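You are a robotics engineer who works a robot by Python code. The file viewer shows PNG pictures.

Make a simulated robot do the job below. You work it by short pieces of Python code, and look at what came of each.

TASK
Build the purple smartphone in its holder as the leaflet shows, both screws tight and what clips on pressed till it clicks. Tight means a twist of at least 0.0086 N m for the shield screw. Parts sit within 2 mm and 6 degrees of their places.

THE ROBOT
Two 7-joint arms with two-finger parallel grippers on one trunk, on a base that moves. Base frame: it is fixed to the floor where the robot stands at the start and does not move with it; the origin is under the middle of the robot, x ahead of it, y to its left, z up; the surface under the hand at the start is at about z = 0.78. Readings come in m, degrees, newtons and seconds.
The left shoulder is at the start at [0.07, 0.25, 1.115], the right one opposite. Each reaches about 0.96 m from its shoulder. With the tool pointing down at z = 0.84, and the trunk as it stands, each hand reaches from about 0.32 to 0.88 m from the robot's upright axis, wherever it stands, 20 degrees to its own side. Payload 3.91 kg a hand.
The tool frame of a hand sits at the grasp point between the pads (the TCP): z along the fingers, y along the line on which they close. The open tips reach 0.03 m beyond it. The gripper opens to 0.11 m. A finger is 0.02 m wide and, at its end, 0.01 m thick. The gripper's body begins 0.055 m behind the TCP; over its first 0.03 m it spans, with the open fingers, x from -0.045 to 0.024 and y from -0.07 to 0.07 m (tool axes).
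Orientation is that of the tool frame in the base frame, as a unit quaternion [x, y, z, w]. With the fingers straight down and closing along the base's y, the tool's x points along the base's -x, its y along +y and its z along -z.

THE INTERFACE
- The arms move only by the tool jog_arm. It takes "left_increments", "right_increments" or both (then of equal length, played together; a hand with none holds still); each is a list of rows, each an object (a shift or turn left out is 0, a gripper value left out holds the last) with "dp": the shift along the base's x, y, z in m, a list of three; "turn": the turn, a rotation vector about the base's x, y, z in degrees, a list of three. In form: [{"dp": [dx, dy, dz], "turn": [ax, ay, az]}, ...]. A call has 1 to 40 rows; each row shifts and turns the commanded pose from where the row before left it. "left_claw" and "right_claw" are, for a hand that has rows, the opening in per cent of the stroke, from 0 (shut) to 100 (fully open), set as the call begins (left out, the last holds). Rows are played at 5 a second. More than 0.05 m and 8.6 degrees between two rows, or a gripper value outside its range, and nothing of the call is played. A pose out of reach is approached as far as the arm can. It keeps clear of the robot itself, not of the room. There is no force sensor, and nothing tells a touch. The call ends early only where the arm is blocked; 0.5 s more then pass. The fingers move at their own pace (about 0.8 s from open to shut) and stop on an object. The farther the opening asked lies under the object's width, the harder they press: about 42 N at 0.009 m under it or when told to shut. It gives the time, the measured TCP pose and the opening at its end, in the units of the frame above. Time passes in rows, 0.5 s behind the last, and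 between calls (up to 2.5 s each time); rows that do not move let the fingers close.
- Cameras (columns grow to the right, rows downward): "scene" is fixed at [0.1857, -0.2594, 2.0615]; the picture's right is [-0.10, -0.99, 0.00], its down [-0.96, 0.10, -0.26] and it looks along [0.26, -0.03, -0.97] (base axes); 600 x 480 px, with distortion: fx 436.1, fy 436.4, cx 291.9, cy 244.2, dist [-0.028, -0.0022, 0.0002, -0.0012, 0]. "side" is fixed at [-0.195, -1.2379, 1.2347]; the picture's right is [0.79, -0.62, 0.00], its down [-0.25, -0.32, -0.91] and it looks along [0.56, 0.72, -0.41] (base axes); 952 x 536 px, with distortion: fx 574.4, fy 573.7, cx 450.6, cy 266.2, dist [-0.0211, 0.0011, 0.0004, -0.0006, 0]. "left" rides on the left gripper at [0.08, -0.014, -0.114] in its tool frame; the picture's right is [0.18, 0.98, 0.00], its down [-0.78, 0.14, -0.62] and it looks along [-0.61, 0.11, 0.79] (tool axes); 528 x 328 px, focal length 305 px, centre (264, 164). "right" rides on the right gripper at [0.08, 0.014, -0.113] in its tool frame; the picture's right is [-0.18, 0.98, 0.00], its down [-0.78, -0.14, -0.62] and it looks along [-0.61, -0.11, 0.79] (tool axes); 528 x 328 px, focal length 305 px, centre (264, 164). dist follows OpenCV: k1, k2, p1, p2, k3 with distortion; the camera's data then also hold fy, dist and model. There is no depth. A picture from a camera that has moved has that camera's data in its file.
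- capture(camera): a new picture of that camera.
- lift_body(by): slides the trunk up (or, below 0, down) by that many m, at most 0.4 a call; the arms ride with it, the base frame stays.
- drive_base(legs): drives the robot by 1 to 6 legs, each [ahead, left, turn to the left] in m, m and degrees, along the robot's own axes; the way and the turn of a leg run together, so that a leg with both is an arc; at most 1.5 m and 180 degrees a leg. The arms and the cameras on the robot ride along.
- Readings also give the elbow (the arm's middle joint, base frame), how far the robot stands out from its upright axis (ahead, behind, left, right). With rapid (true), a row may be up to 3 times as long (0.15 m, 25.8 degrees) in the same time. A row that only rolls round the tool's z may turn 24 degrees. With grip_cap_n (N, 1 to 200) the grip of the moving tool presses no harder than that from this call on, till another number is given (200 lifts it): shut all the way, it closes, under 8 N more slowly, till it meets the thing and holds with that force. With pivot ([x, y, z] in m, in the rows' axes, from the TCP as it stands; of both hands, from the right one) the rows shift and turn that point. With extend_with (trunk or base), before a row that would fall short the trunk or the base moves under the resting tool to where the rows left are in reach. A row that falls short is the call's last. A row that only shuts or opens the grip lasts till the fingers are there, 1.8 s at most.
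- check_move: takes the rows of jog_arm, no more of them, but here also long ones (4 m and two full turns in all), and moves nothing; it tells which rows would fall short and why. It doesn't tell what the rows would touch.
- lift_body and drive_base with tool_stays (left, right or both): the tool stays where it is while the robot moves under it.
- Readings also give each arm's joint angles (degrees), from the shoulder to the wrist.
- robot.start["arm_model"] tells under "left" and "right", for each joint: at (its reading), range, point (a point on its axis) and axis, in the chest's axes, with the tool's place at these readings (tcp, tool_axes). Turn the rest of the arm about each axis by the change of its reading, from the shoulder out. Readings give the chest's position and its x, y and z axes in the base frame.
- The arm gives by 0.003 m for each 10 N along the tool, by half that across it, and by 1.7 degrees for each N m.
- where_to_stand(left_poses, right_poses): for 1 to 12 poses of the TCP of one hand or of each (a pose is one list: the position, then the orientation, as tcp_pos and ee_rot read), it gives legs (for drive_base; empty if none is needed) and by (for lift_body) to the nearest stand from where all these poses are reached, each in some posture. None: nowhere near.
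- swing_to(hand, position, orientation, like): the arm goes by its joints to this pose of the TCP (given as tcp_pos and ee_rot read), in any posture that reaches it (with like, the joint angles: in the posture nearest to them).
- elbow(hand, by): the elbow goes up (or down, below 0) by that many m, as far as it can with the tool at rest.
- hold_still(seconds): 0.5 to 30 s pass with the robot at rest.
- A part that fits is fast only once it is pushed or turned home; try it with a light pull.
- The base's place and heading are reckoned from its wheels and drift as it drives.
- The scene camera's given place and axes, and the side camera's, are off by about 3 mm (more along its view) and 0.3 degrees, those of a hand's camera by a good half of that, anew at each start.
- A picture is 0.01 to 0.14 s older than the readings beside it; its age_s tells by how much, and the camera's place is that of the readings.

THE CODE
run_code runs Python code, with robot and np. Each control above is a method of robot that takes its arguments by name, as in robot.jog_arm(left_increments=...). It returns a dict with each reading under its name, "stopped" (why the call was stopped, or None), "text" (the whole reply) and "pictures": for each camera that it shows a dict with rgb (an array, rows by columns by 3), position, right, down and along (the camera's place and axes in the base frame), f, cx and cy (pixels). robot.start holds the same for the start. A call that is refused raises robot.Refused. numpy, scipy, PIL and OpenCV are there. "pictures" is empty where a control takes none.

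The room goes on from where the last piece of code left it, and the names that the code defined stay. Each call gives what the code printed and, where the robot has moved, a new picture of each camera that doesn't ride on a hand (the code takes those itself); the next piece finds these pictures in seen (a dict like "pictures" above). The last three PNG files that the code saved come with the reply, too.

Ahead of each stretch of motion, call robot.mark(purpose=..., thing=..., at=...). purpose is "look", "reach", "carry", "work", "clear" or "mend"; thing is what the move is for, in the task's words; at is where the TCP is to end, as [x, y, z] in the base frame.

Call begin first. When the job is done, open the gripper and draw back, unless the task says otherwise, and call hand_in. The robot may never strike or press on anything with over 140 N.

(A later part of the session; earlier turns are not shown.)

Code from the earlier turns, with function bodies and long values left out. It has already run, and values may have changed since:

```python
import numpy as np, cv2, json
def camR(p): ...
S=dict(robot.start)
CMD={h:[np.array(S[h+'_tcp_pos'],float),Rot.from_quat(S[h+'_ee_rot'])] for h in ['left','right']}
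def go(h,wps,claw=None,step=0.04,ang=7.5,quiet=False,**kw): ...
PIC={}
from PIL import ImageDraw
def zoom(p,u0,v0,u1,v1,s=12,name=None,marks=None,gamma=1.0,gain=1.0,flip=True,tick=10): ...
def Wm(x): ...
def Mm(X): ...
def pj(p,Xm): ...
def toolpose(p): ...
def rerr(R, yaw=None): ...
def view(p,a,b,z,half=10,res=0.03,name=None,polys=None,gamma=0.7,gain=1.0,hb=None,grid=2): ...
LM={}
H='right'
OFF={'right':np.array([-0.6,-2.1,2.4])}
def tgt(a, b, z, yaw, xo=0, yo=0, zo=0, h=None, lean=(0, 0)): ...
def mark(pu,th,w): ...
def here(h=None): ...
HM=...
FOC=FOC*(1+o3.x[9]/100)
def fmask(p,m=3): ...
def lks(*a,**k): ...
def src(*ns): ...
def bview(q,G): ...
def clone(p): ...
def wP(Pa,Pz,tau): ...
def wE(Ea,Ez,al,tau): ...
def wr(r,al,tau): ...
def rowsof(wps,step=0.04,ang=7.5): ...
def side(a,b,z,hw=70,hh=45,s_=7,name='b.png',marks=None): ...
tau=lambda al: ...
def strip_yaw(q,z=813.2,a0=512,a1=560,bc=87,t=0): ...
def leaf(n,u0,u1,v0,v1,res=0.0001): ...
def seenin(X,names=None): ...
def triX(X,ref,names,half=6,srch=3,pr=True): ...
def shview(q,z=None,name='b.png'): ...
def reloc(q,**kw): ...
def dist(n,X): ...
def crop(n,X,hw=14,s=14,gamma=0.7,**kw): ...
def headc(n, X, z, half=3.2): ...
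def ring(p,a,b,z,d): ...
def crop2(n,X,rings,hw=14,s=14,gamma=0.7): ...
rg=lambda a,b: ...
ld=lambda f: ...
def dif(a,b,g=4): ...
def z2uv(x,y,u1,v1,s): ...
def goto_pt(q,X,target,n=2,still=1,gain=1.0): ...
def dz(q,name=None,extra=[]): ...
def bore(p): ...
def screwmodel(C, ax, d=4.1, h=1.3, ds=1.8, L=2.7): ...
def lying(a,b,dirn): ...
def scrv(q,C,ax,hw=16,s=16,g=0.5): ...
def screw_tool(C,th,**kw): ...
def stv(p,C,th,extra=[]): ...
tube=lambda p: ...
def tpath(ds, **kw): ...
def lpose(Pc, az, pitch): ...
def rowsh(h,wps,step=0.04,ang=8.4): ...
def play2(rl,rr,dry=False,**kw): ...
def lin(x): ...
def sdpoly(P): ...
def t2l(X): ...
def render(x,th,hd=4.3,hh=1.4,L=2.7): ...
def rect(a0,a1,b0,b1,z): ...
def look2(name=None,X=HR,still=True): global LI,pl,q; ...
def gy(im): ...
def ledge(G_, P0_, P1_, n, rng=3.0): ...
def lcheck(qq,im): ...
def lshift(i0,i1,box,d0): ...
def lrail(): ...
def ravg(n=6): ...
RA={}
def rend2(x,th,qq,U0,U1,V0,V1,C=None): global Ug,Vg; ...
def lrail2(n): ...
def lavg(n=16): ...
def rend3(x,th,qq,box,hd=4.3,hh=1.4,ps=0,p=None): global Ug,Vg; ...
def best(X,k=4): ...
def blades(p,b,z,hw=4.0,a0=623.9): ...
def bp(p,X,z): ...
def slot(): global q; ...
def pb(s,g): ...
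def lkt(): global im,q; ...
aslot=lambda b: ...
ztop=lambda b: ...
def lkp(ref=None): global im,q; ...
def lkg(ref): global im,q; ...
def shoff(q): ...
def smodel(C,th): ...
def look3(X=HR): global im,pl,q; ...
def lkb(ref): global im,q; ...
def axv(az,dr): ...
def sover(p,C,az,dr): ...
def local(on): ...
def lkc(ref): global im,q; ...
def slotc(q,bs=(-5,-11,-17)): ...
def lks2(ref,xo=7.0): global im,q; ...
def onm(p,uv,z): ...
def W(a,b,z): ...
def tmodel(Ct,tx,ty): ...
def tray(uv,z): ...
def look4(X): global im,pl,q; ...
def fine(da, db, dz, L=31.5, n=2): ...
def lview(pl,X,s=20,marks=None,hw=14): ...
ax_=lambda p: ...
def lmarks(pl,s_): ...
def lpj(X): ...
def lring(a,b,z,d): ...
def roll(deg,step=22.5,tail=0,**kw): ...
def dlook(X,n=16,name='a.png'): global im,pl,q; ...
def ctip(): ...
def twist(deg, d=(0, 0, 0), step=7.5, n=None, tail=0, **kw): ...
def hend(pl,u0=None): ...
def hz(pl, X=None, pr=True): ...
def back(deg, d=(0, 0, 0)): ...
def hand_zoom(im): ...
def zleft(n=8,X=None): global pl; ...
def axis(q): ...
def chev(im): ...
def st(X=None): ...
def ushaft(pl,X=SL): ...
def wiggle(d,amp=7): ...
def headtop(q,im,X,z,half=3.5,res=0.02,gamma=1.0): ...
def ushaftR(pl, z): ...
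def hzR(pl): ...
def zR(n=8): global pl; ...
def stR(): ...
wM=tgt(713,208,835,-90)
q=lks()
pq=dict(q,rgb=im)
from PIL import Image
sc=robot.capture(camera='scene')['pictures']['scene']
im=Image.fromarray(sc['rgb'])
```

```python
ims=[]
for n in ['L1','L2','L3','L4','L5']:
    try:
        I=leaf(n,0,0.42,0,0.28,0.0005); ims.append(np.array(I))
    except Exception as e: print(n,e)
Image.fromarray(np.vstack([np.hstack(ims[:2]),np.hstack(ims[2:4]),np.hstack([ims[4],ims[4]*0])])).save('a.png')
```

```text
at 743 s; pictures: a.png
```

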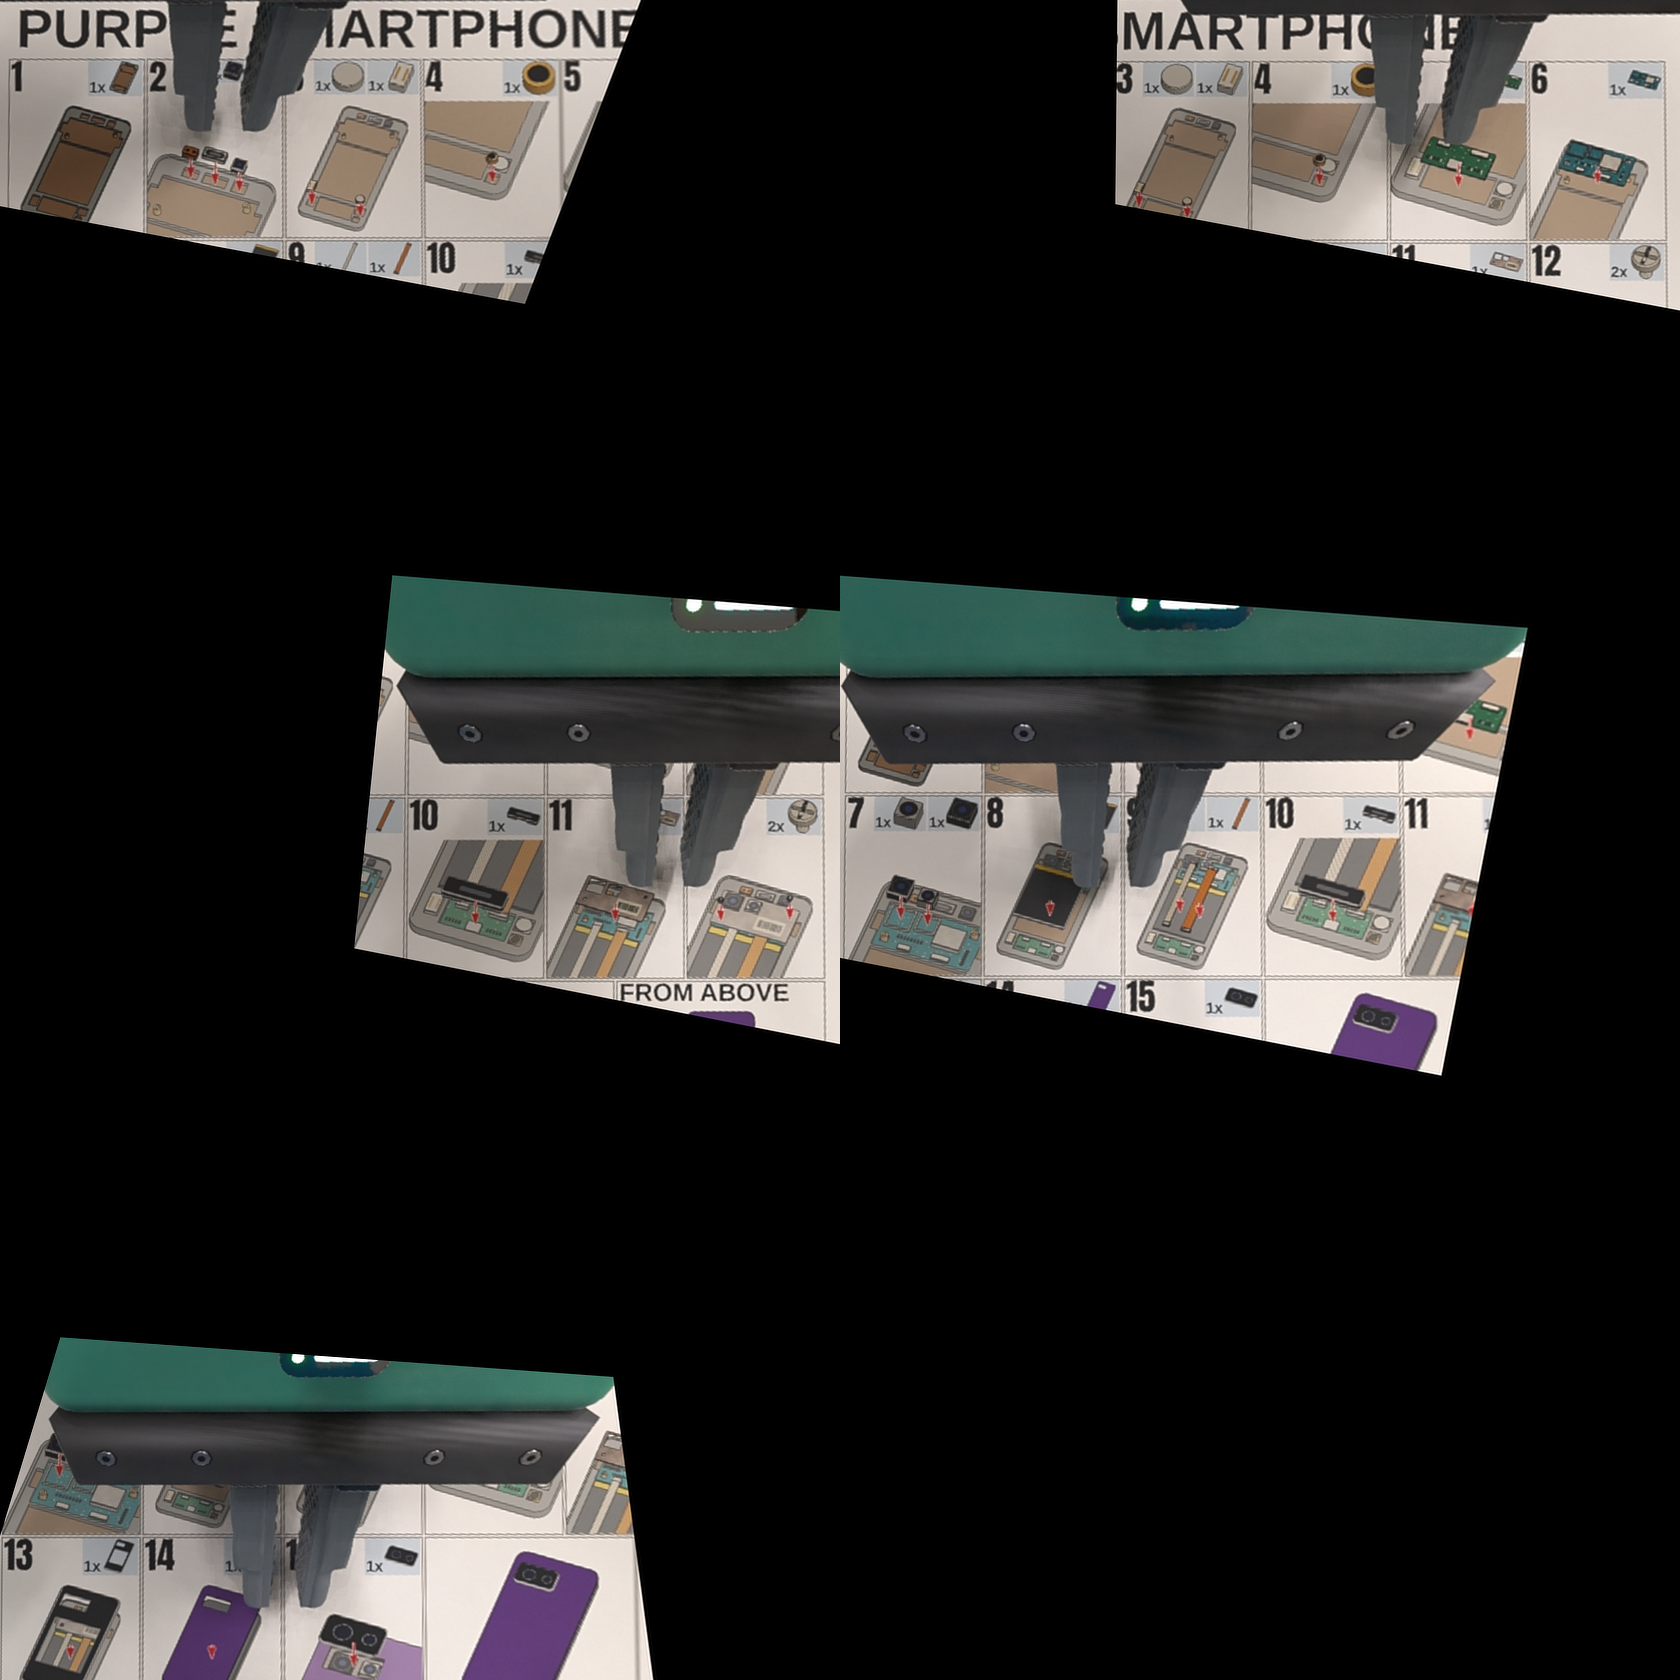

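```python
leaf('L5',0,0.33,0.205,0.305,0.0002).save('a.png')
ims=[]
for n in ['M1','M2','M3','M4','L5','S0']:
    p=PIC[n]
    try: print(n,p.get('hand'),Mm(p['position']).round(0)); ims.append(np.array(Image.fromarray(p['rgb'].astype('u1')).resize((792,492),Image.LANCZOS)))
    except Exception as e: print(n,e)
Image.fromarray(np.vstack([np.hstack(ims[0:2]),np.hstack(ims[2:4]),np.hstack(ims[4:6])])).save('b.png')
```

```text
M1 right [601.  34. 965.]
M2 right [536.  63. 966.]
M3 right [578. 123. 966.]
M4 right [576. -31. 953.]
L5 right [742.   5. 990.]
S0 right [ 435. -185. 1178.]
at 743 s; pictures: a.png, b.png
```

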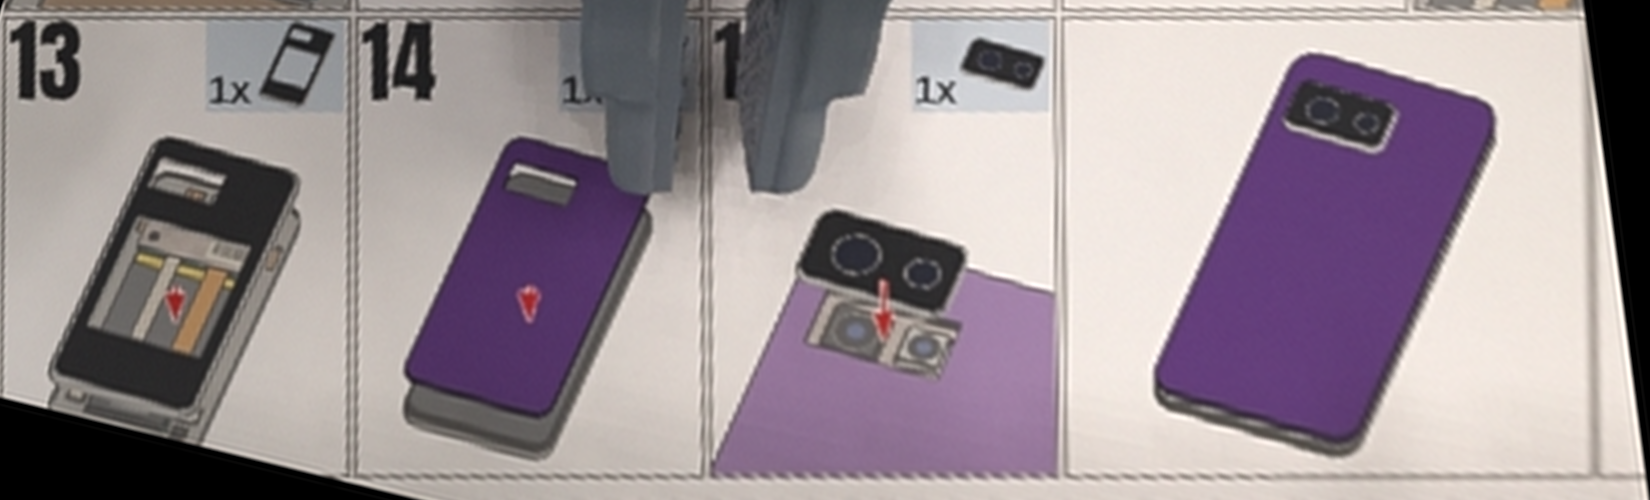

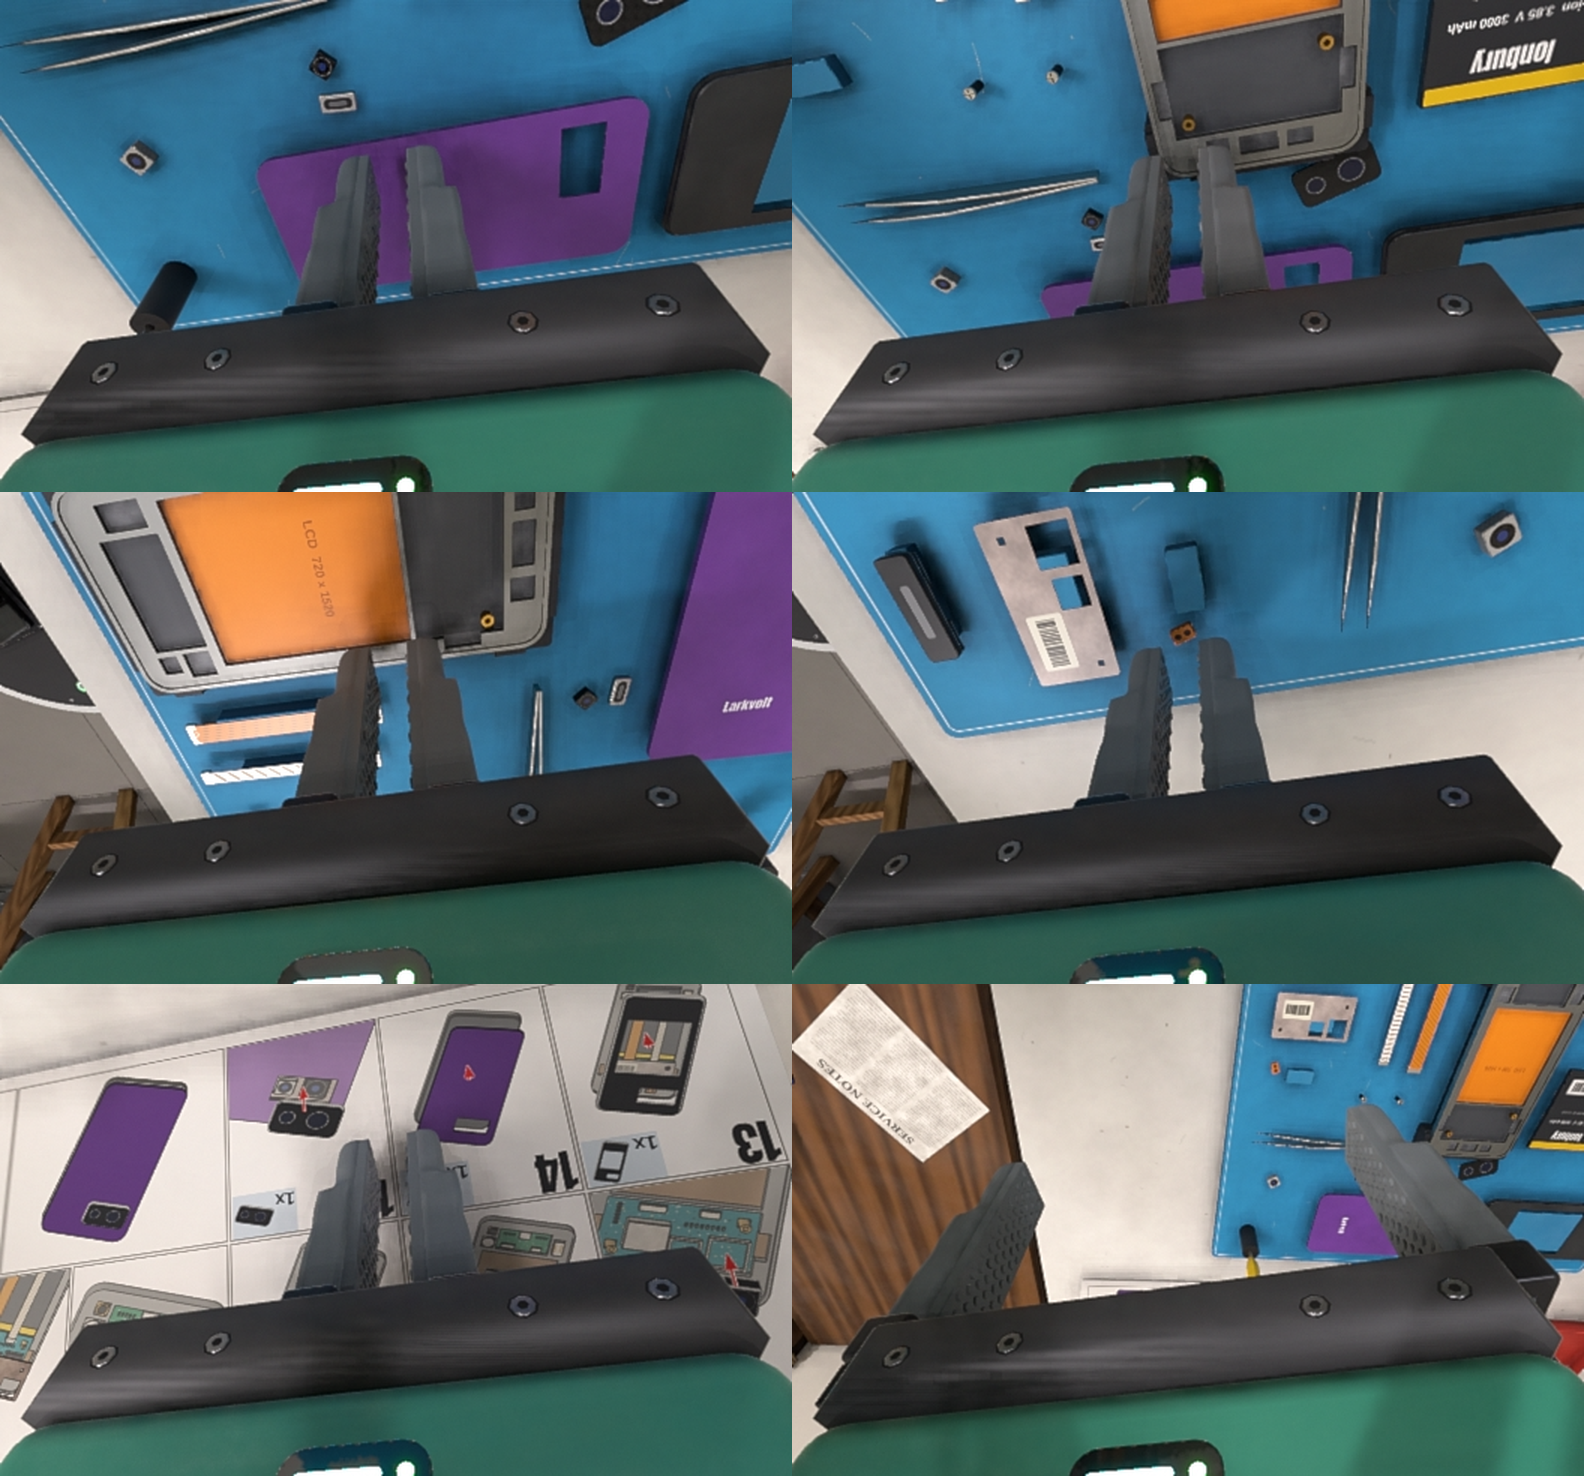

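```python
qa=dict(q); qa['rgb']=ravg(12)
zoom(qa,150,0,370,210,s=6,name='a.png',gamma=0.6,flip=False)
pl=lavg(12); zoom(pl,0,0,528,328,s=3,name='b.png',gamma=0.7,tick=50)
zoom(PIC['M1'],420,20,528,170,s=9,name='c.png',gamma=0.55,flip=False)
```

```text
at 743 s; pictures: a.png, b.png, c.png
```

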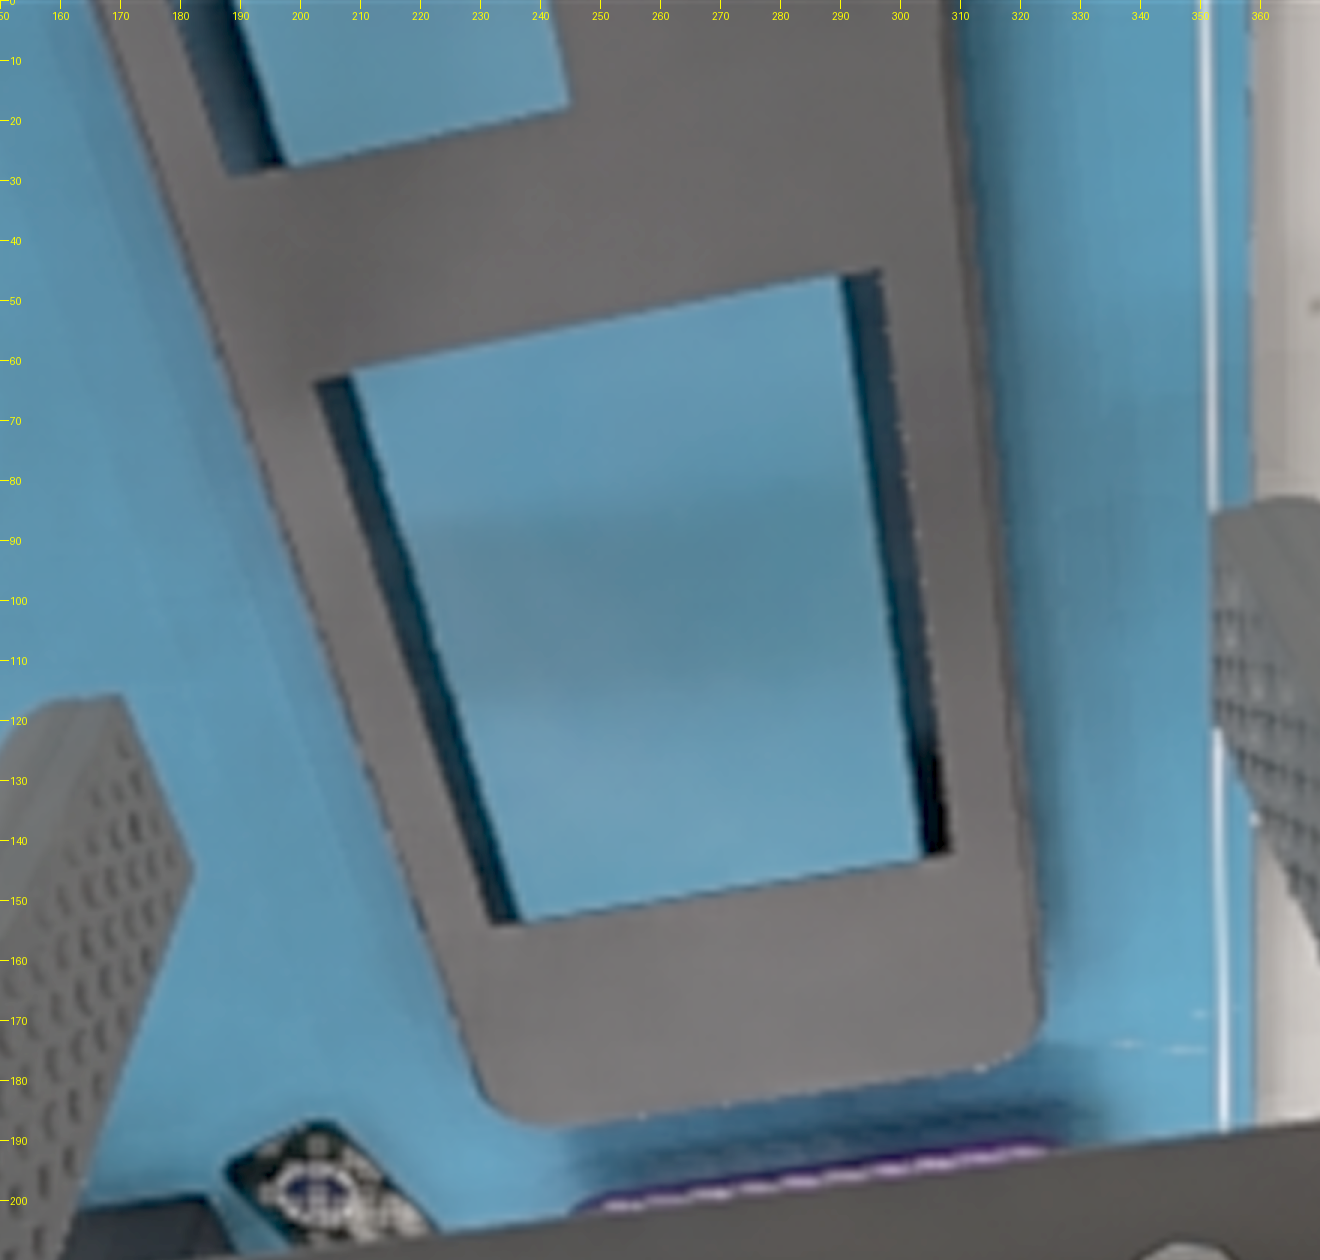

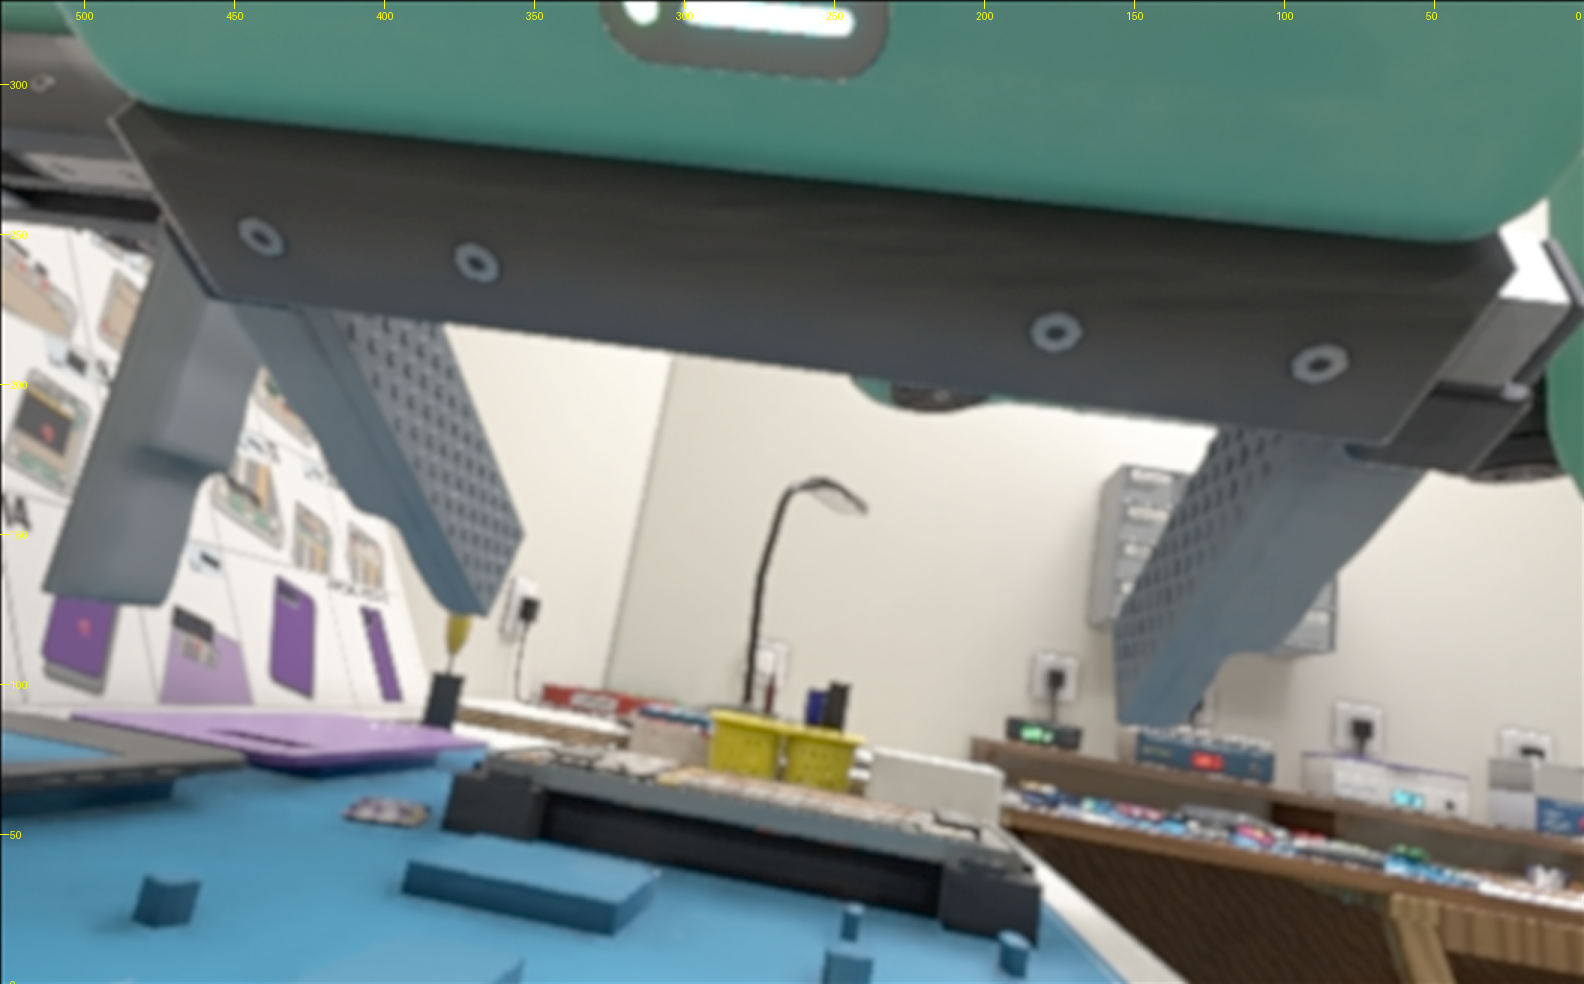

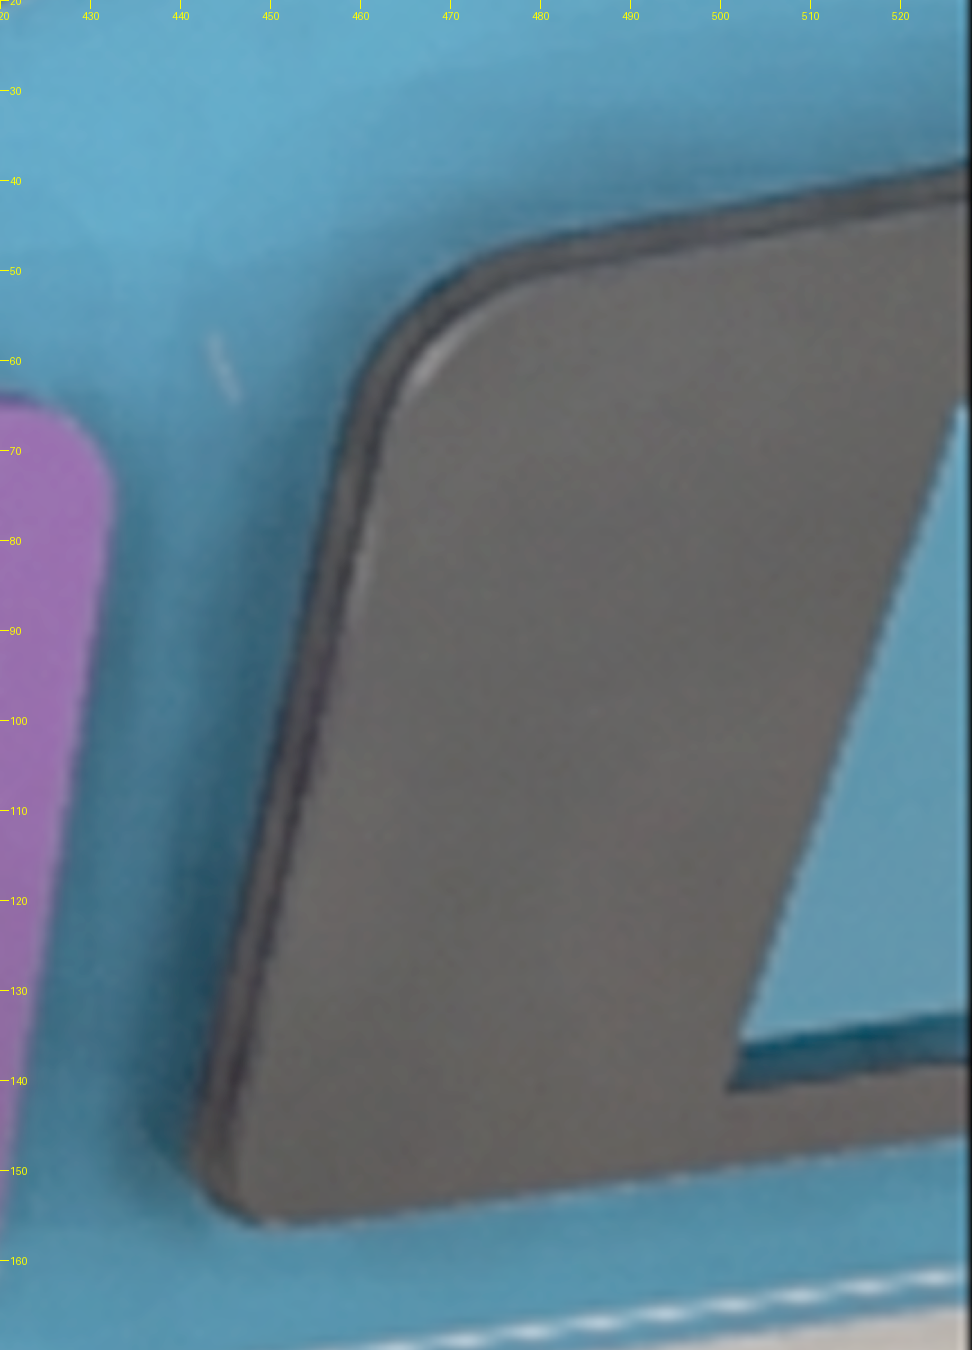

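```python
pl=lavg(30); zoom(pl,400,40,528,100,s=12,name='a.png',gamma=0.55,tick=10)
print(Mm(pl['position']), pl['f'], FOC)
for X in [(673.5,140,799.3),(673.5,140,796),(673.5,190,799.3),(673.5,190,796),(673.5,190,788.9),(676,110,800.5),(544,113,811.25),(620,105,811.25),(470,105,811.25),(626.5,117.5,788.9),(462,117.5,788.9)]:
    print(X,pj(pl,np.array(X,float)).round(1))
zoom(pl,170,10,390,90,s=8,name='b.png',gamma=0.6,tick=10)
```

```text
[513.1588 369.9854 842.6   ] 305.4 305.8546854905603
(673.5, 140, 799.3) [458.9  68.4]
(673.5, 140, 796) [460.2  63.9]
(673.5, 190, 799.3) [516.8  62.7]
(673.5, 190, 796) [518.7  57. ]
(673.5, 190, 788.9) [523.   44.6]
(676, 110, 800.5) [436.7  72.8]
(544, 113, 811.25) [284.2  57. ]
(620, 105, 811.25) [369.4  74.3]
(470, 105, 811.25) [192.8  41. ]
(626.5, 117.5, 788.9) [390.1  46.5]
(462, 117.5, 788.9) [182.9   4.8]
at 743 s; pictures: a.png, b.png
```

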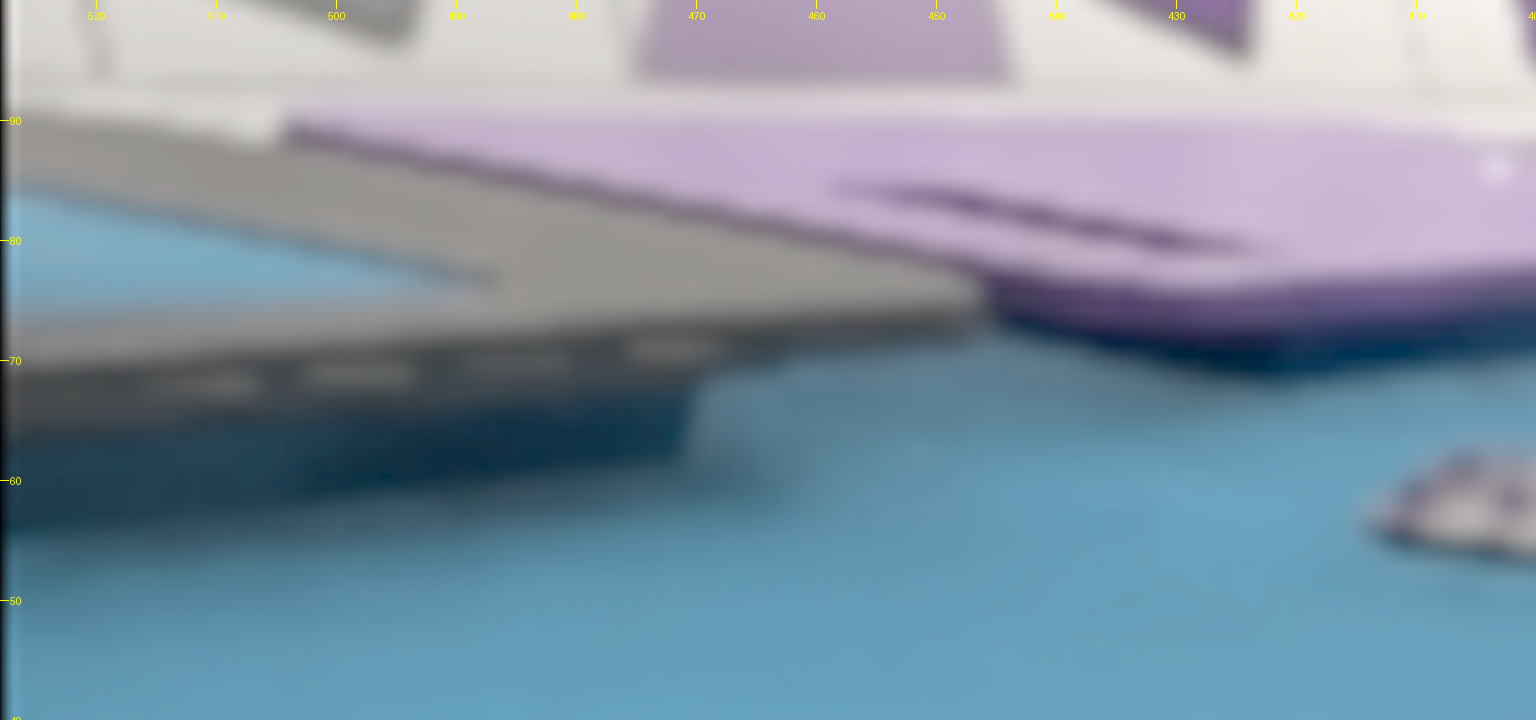

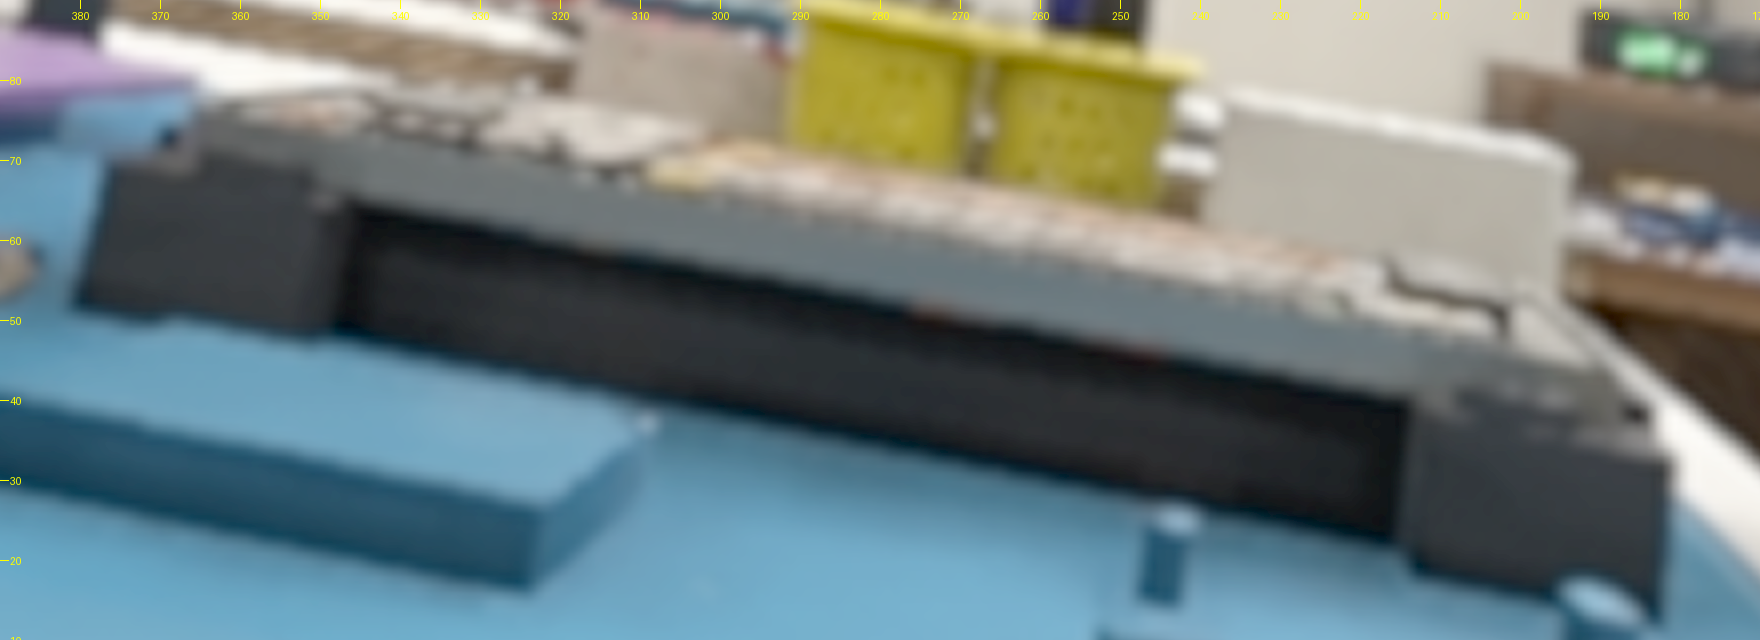

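```python
qa['rgb']=ravg(24); PIC['qa_mid']=qa
print('lens1 pred',pj(qa,np.array([641.5,115.2,790.8])).round(1))
view(qa,710,200,799.3,half=45,hb=85,res=0.1,name='a.png',grid=10,gamma=0.55)
def prof(p,P0,P1,nrm,z,rng=4,res=0.05,n=40):
    P0=np.array(P0,float);P1=np.array(P1,float);nrm=np.array(nrm,float)
    s=np.arange(-rng,rng+1e-9,res); t=np.linspace(0,1,n)
    X=P0[None,None]+t[:,None,None]*(P1-P0)[None,None]+s[None,:,None]*nrm[None,None]
    X=np.concatenate([X,np.full(X.shape[:2]+(1,),z)],-1) if X.shape[-1]==2 else X
    uv=pj(p,X).astype('f4'); im=cv2.remap(p['rgb'].astype('f4'),uv[...,0],uv[...,1],cv2.INTER_CUBIC)
    return s,im.mean(0)
import matplotlib; matplotlib.use('Agg'); import matplotlib.pyplot as plt
fig,ax=plt.subplots(3,2,figsize=(16,12))
for i,(b0,b1) in enumerate([(245,262),(200,220),(150,170)]):
    for j,(a,sg) in enumerate([(673.2,-1),(746.6,1)]):
        s,v=prof(qa,(a-(b0-208)*0.008,b0),(a-(b1-208)*0.008,b1),(sg,0),799.3)
        for c,k in zip('rgb',range(3)): ax[i,j].plot(s,v[:,k],c)
        ax[i,j].set_title(f'a {a} b {b0}-{b1}'); ax[i,j].grid()
plt.savefig('b.png',dpi=80); plt.close()
```

```text
lens1 pred [200.7 199.3]
Traceback (most recent call last):
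  File "code499", line 11, in <module>
    import matplotlib; matplotlib.use('Agg'); import matplotlib.pyplot as plt
    ^^^^^^^^^^^^^^^^^
ModuleNotFoundError: No module named 'matplotlib'
at 743 s; pictures: a.png
```

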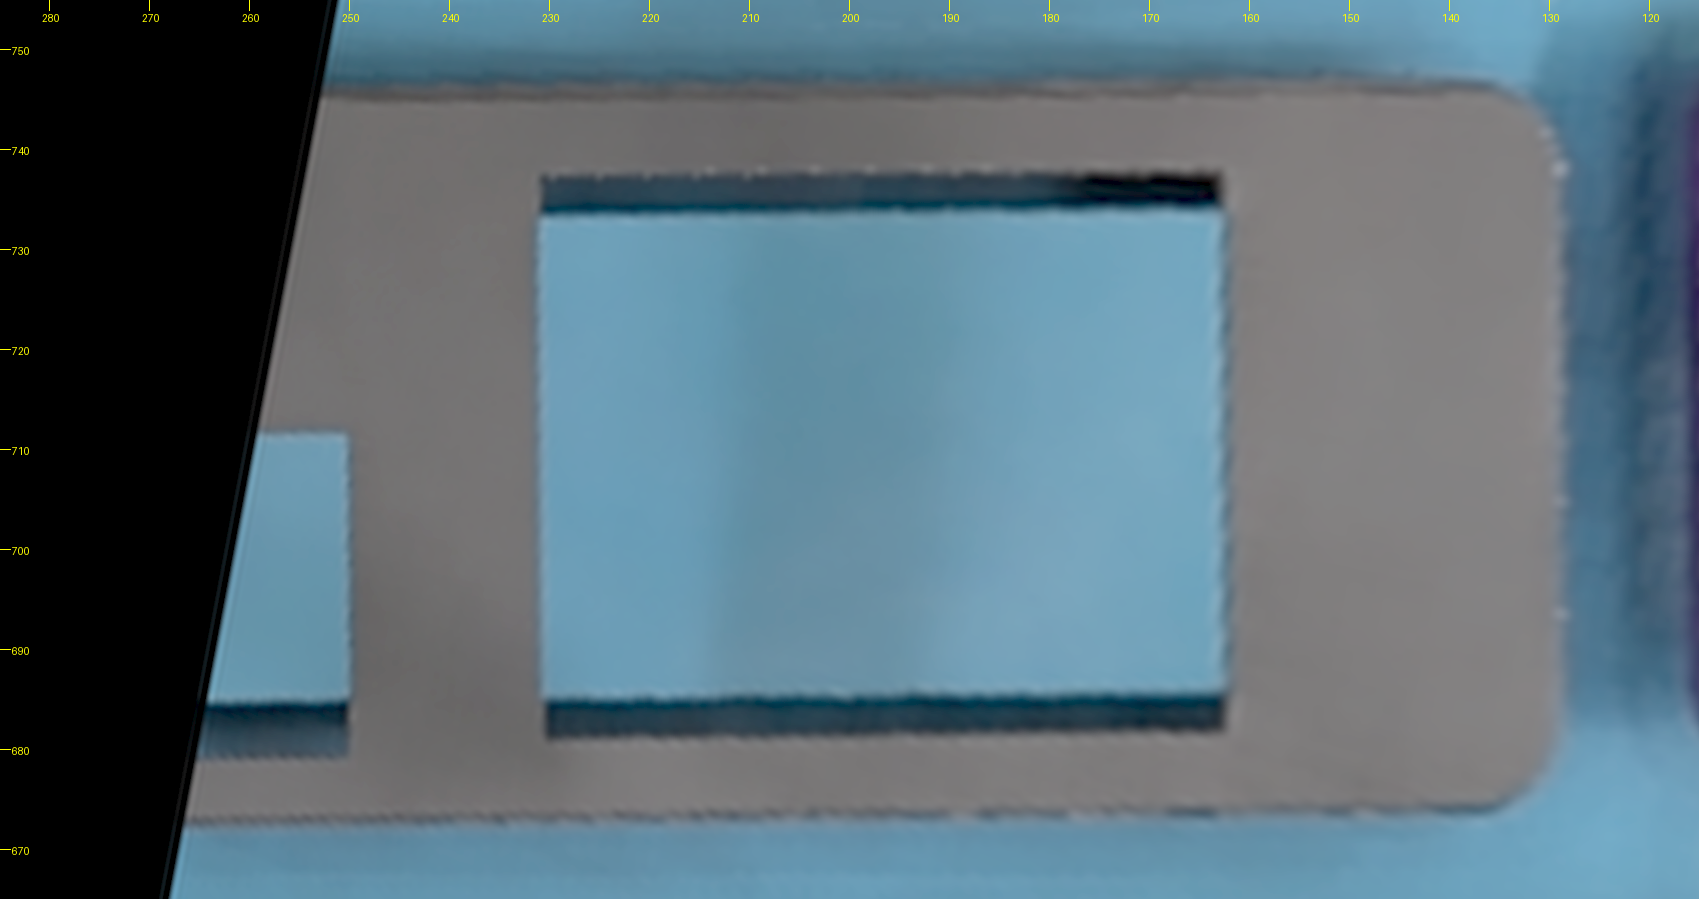

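```python
def plots(items,name,w=520,h=260,cols=3):
    rows=(len(items)+cols-1)//cols; I=Image.new('RGB',(w*cols,h*rows),'white'); D=ImageDraw.Draw(I)
    for k,(title,s,v) in enumerate(items):
        x0,y0=(k%cols)*w,(k//cols)*h; v=np.asarray(v,float); v=v[:,None] if v.ndim==1 else v
        lo,hi=v.min(),v.max()+1e-6
        fx=lambda t:x0+10+(t-s[0])/(s[-1]-s[0])*(w-20); fy=lambda t:y0+h-20-(t-lo)/(hi-lo)*(h-40)
        for t in np.arange(np.ceil(s[0]),s[-1]+1e-9,1): D.line([(fx(t),y0+15),(fx(t),y0+h-20)],fill=(210,210,210)); D.text((fx(t)-6,y0+h-16),'%g'%t,fill=(0,0,0))
        for c in range(v.shape[1]): D.line([(fx(a_),fy(b_)) for a_,b_ in zip(s,v[:,c])],fill=[(255,0,0),(0,160,0),(0,0,255)][c%3],width=2)
        D.text((x0+12,y0+2),title+'  [%.0f..%.0f]'%(lo,hi),fill=(0,0,0))
    I.save(name)
it=[]
sl=-0.008
for a,sg,nm in [(673.2,-1,'outL'),(746.6,1,'outR'),(681.5,-1,'winL'),(737.5,1,'winR')]:
    for (b0,b1) in ([(232,248),(195,215),(145,165)] if nm[0]=='o' else [(215,228),(190,205),(165,178)]):
        s,v=prof(qa,(a+(b0-208)*sl,b0),(a+(b1-208)*sl,b1),(sg,0),799.3); it.append((f'{nm} {a} b{b0}-{b1}',s,v))
for b,sg,a0,a1,nm in [(129,-1,686,734,'end'),(162.5,-1,688,732,'winB'),(230.7,1,688,732,'winT'),(250,-1,688,708,'camB')]:
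    s,v=prof(qa,(a0,b-(a0-710)*sl),(a1,b-(a1-710)*sl),(0,sg),799.3); it.append((f'{nm} {b}',s,v))
s,v=prof(qa,(711.7,251.5),(711.7,256),(1,0),799.3); it.append(('camR 711.7',s,v))
s,v=prof(qa,(679,252),(679,261),(-1,0),799.3); it.append(('camL 679',s,v))
plots(it,'b.png')
```

```text
at 743 s; pictures: b.png
```

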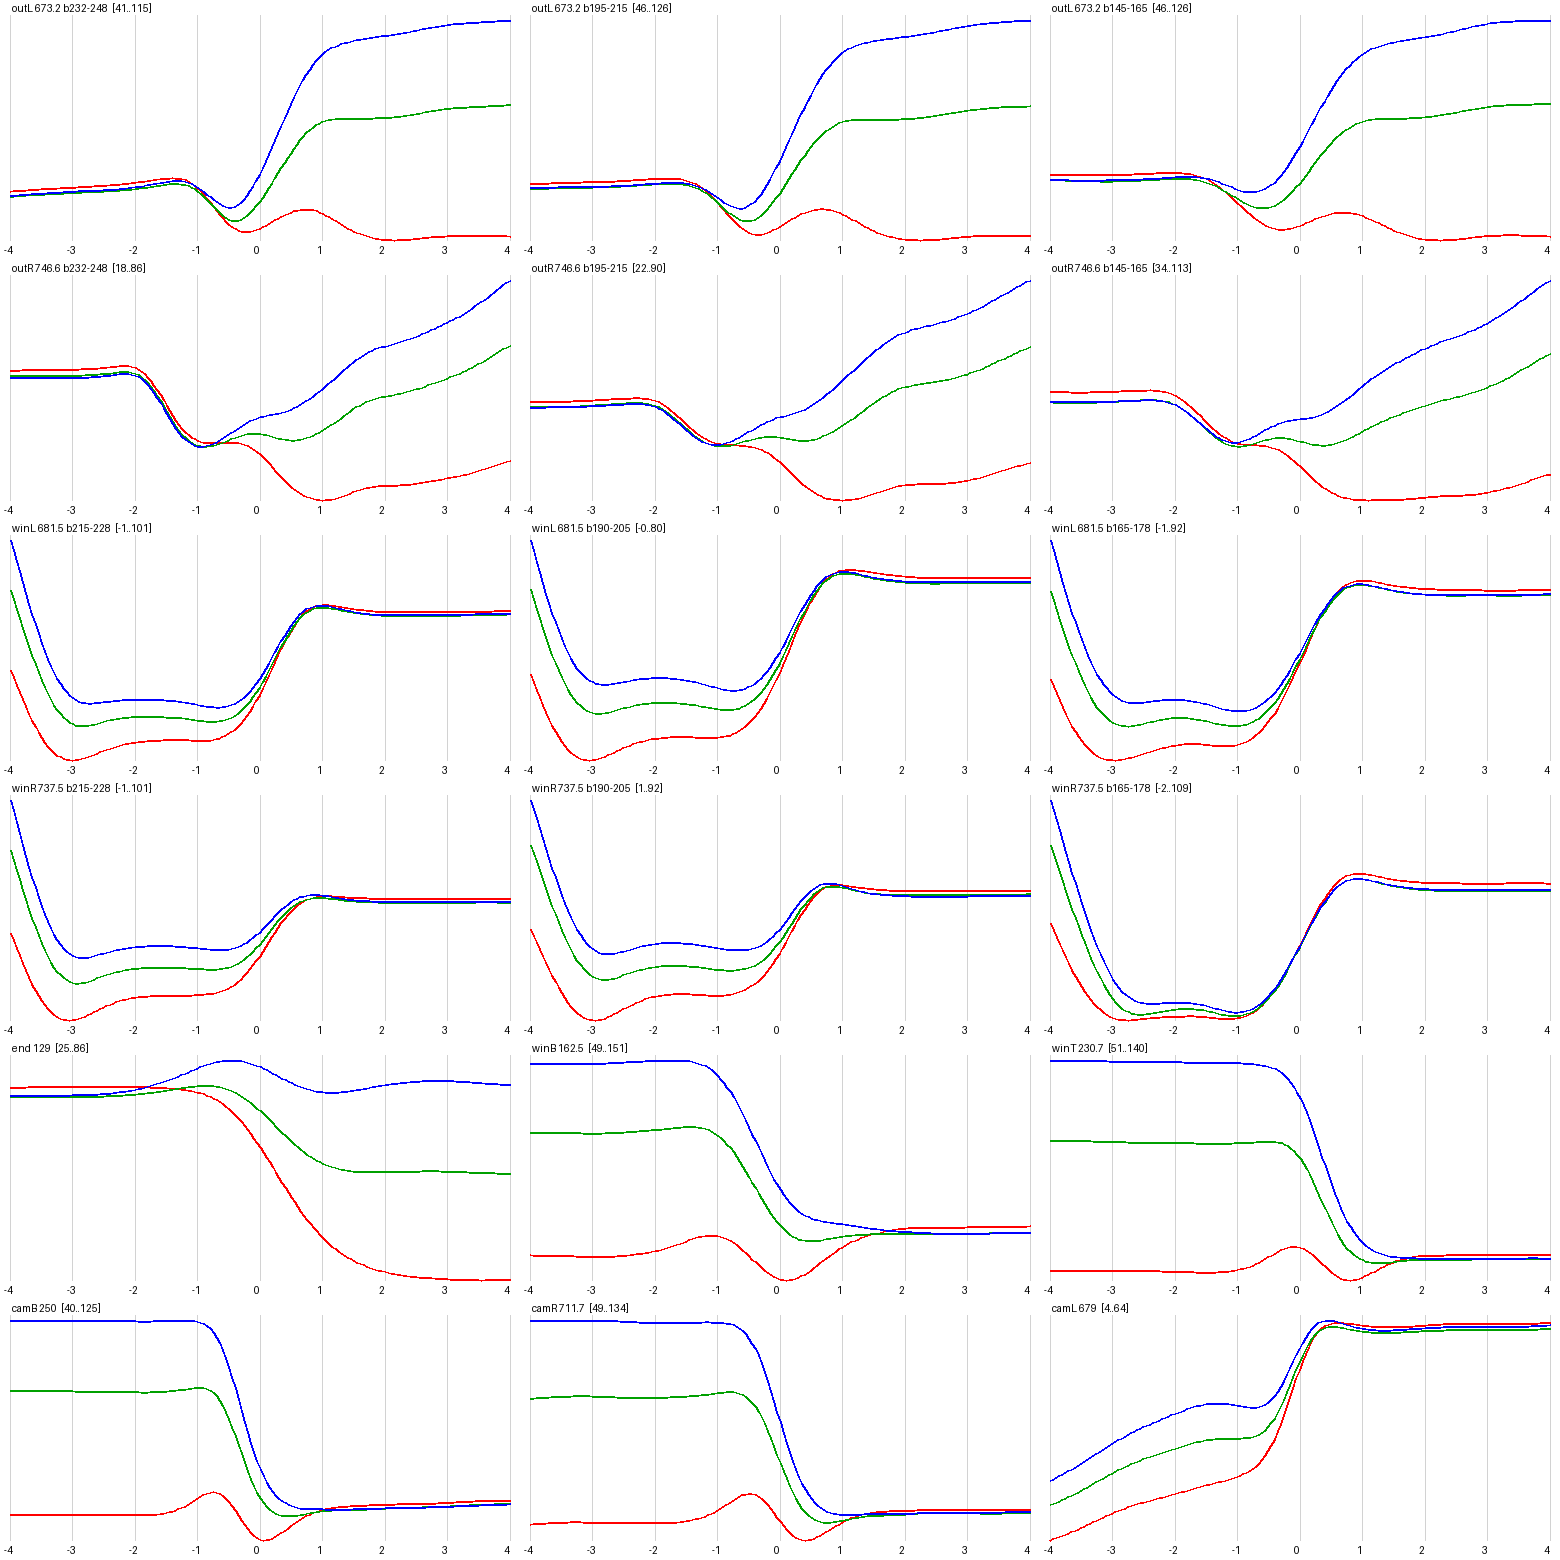

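```python
cand=[]
for n,p in PIC.items():
    if n=='tmp' or 'position' not in p or 'gap' not in p: continue
    try:
        Mk=fmask(p,1); ok=[]
        for X in [(685,281,799.3),(710,281,799.3),(735,281,799.3),(695,268,799.3),(695,250,799.3),(690,129,799.3)]:
            Xc=(Wm(np.array(X))-p['position'])@camR(p); uv=pj(p,np.array(X))
            ok.append(int(Xc[2]>0 and 1<uv[0]<526 and 1<uv[1]<326 and not Mk[int(uv[1]),int(uv[0])]))
        if sum(ok[:3]): cand.append((n,ok,Mm(p['position']).round(0).tolist()))
    except Exception as e: pass
for c in cand: print(c)
```

```text
('p67', [1, 0, 0, 0, 1, 0], [583.0, 326.0, 941.0])
('p68', [1, 0, 0, 0, 1, 0], [584.0, 326.0, 939.0])
('p69', [1, 0, 0, 0, 1, 0], [584.0, 326.0, 938.0])
('p80', [0, 0, 1, 1, 1, 0], [518.0, 113.0, 960.0])
('p130', [1, 1, 0, 1, 1, 0], [530.0, 182.0, 990.0])
('p305', [1, 1, 1, 1, 1, 1], [612.0, 24.0, 1013.0])
('p309', [1, 1, 1, 1, 1, 1], [612.0, 24.0, 1012.0])
('p312', [1, 1, 1, 1, 1, 1], [612.0, 25.0, 1012.0])
('p315', [1, 1, 1, 1, 1, 1], [611.0, 24.0, 1013.0])
('p316', [1, 1, 1, 1, 1, 1], [612.0, 24.0, 1016.0])
('p322', [1, 1, 0, 1, 1, 1], [625.0, 32.0, 1012.0])
('p352', [1, 0, 0, 0, 0, 1], [520.0, 44.0, 1013.0])
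('p353', [1, 0, 0, 0, 0, 1], [520.0, 44.0, 1012.0])
at 743 s; pictures: none, as the robot has not moved
```

```python
ims=[view(PIC[n],710,130,799.3,half=48,hb=175,res=0.2,grid=10,gamma=0.6) for n in ['p305','p312','p322','p130','p80']]
Image.fromarray(np.vstack([np.array(i) for i in ims[:3]])).save('a.png')
Image.fromarray(np.vstack([np.array(i) for i in ims[3:]])).save('b.png')
for n in ['p305','p312','p322','p130','p80']: print(n,len(PIC[n].get('lo',[])),rerr(toolpose(PIC[n])[1]).round(2))
```

```text
p305 21 [124.35   0.09   0.38]
p312 21 [124.4    0.23   0.36]
p322 20 [134.45  -0.03   0.07]
p130 6 [-0.11  0.11 -0.07]
p80 10 [ 0.08 -0.16 -0.05]
at 743 s; pictures: a.png, b.png
```

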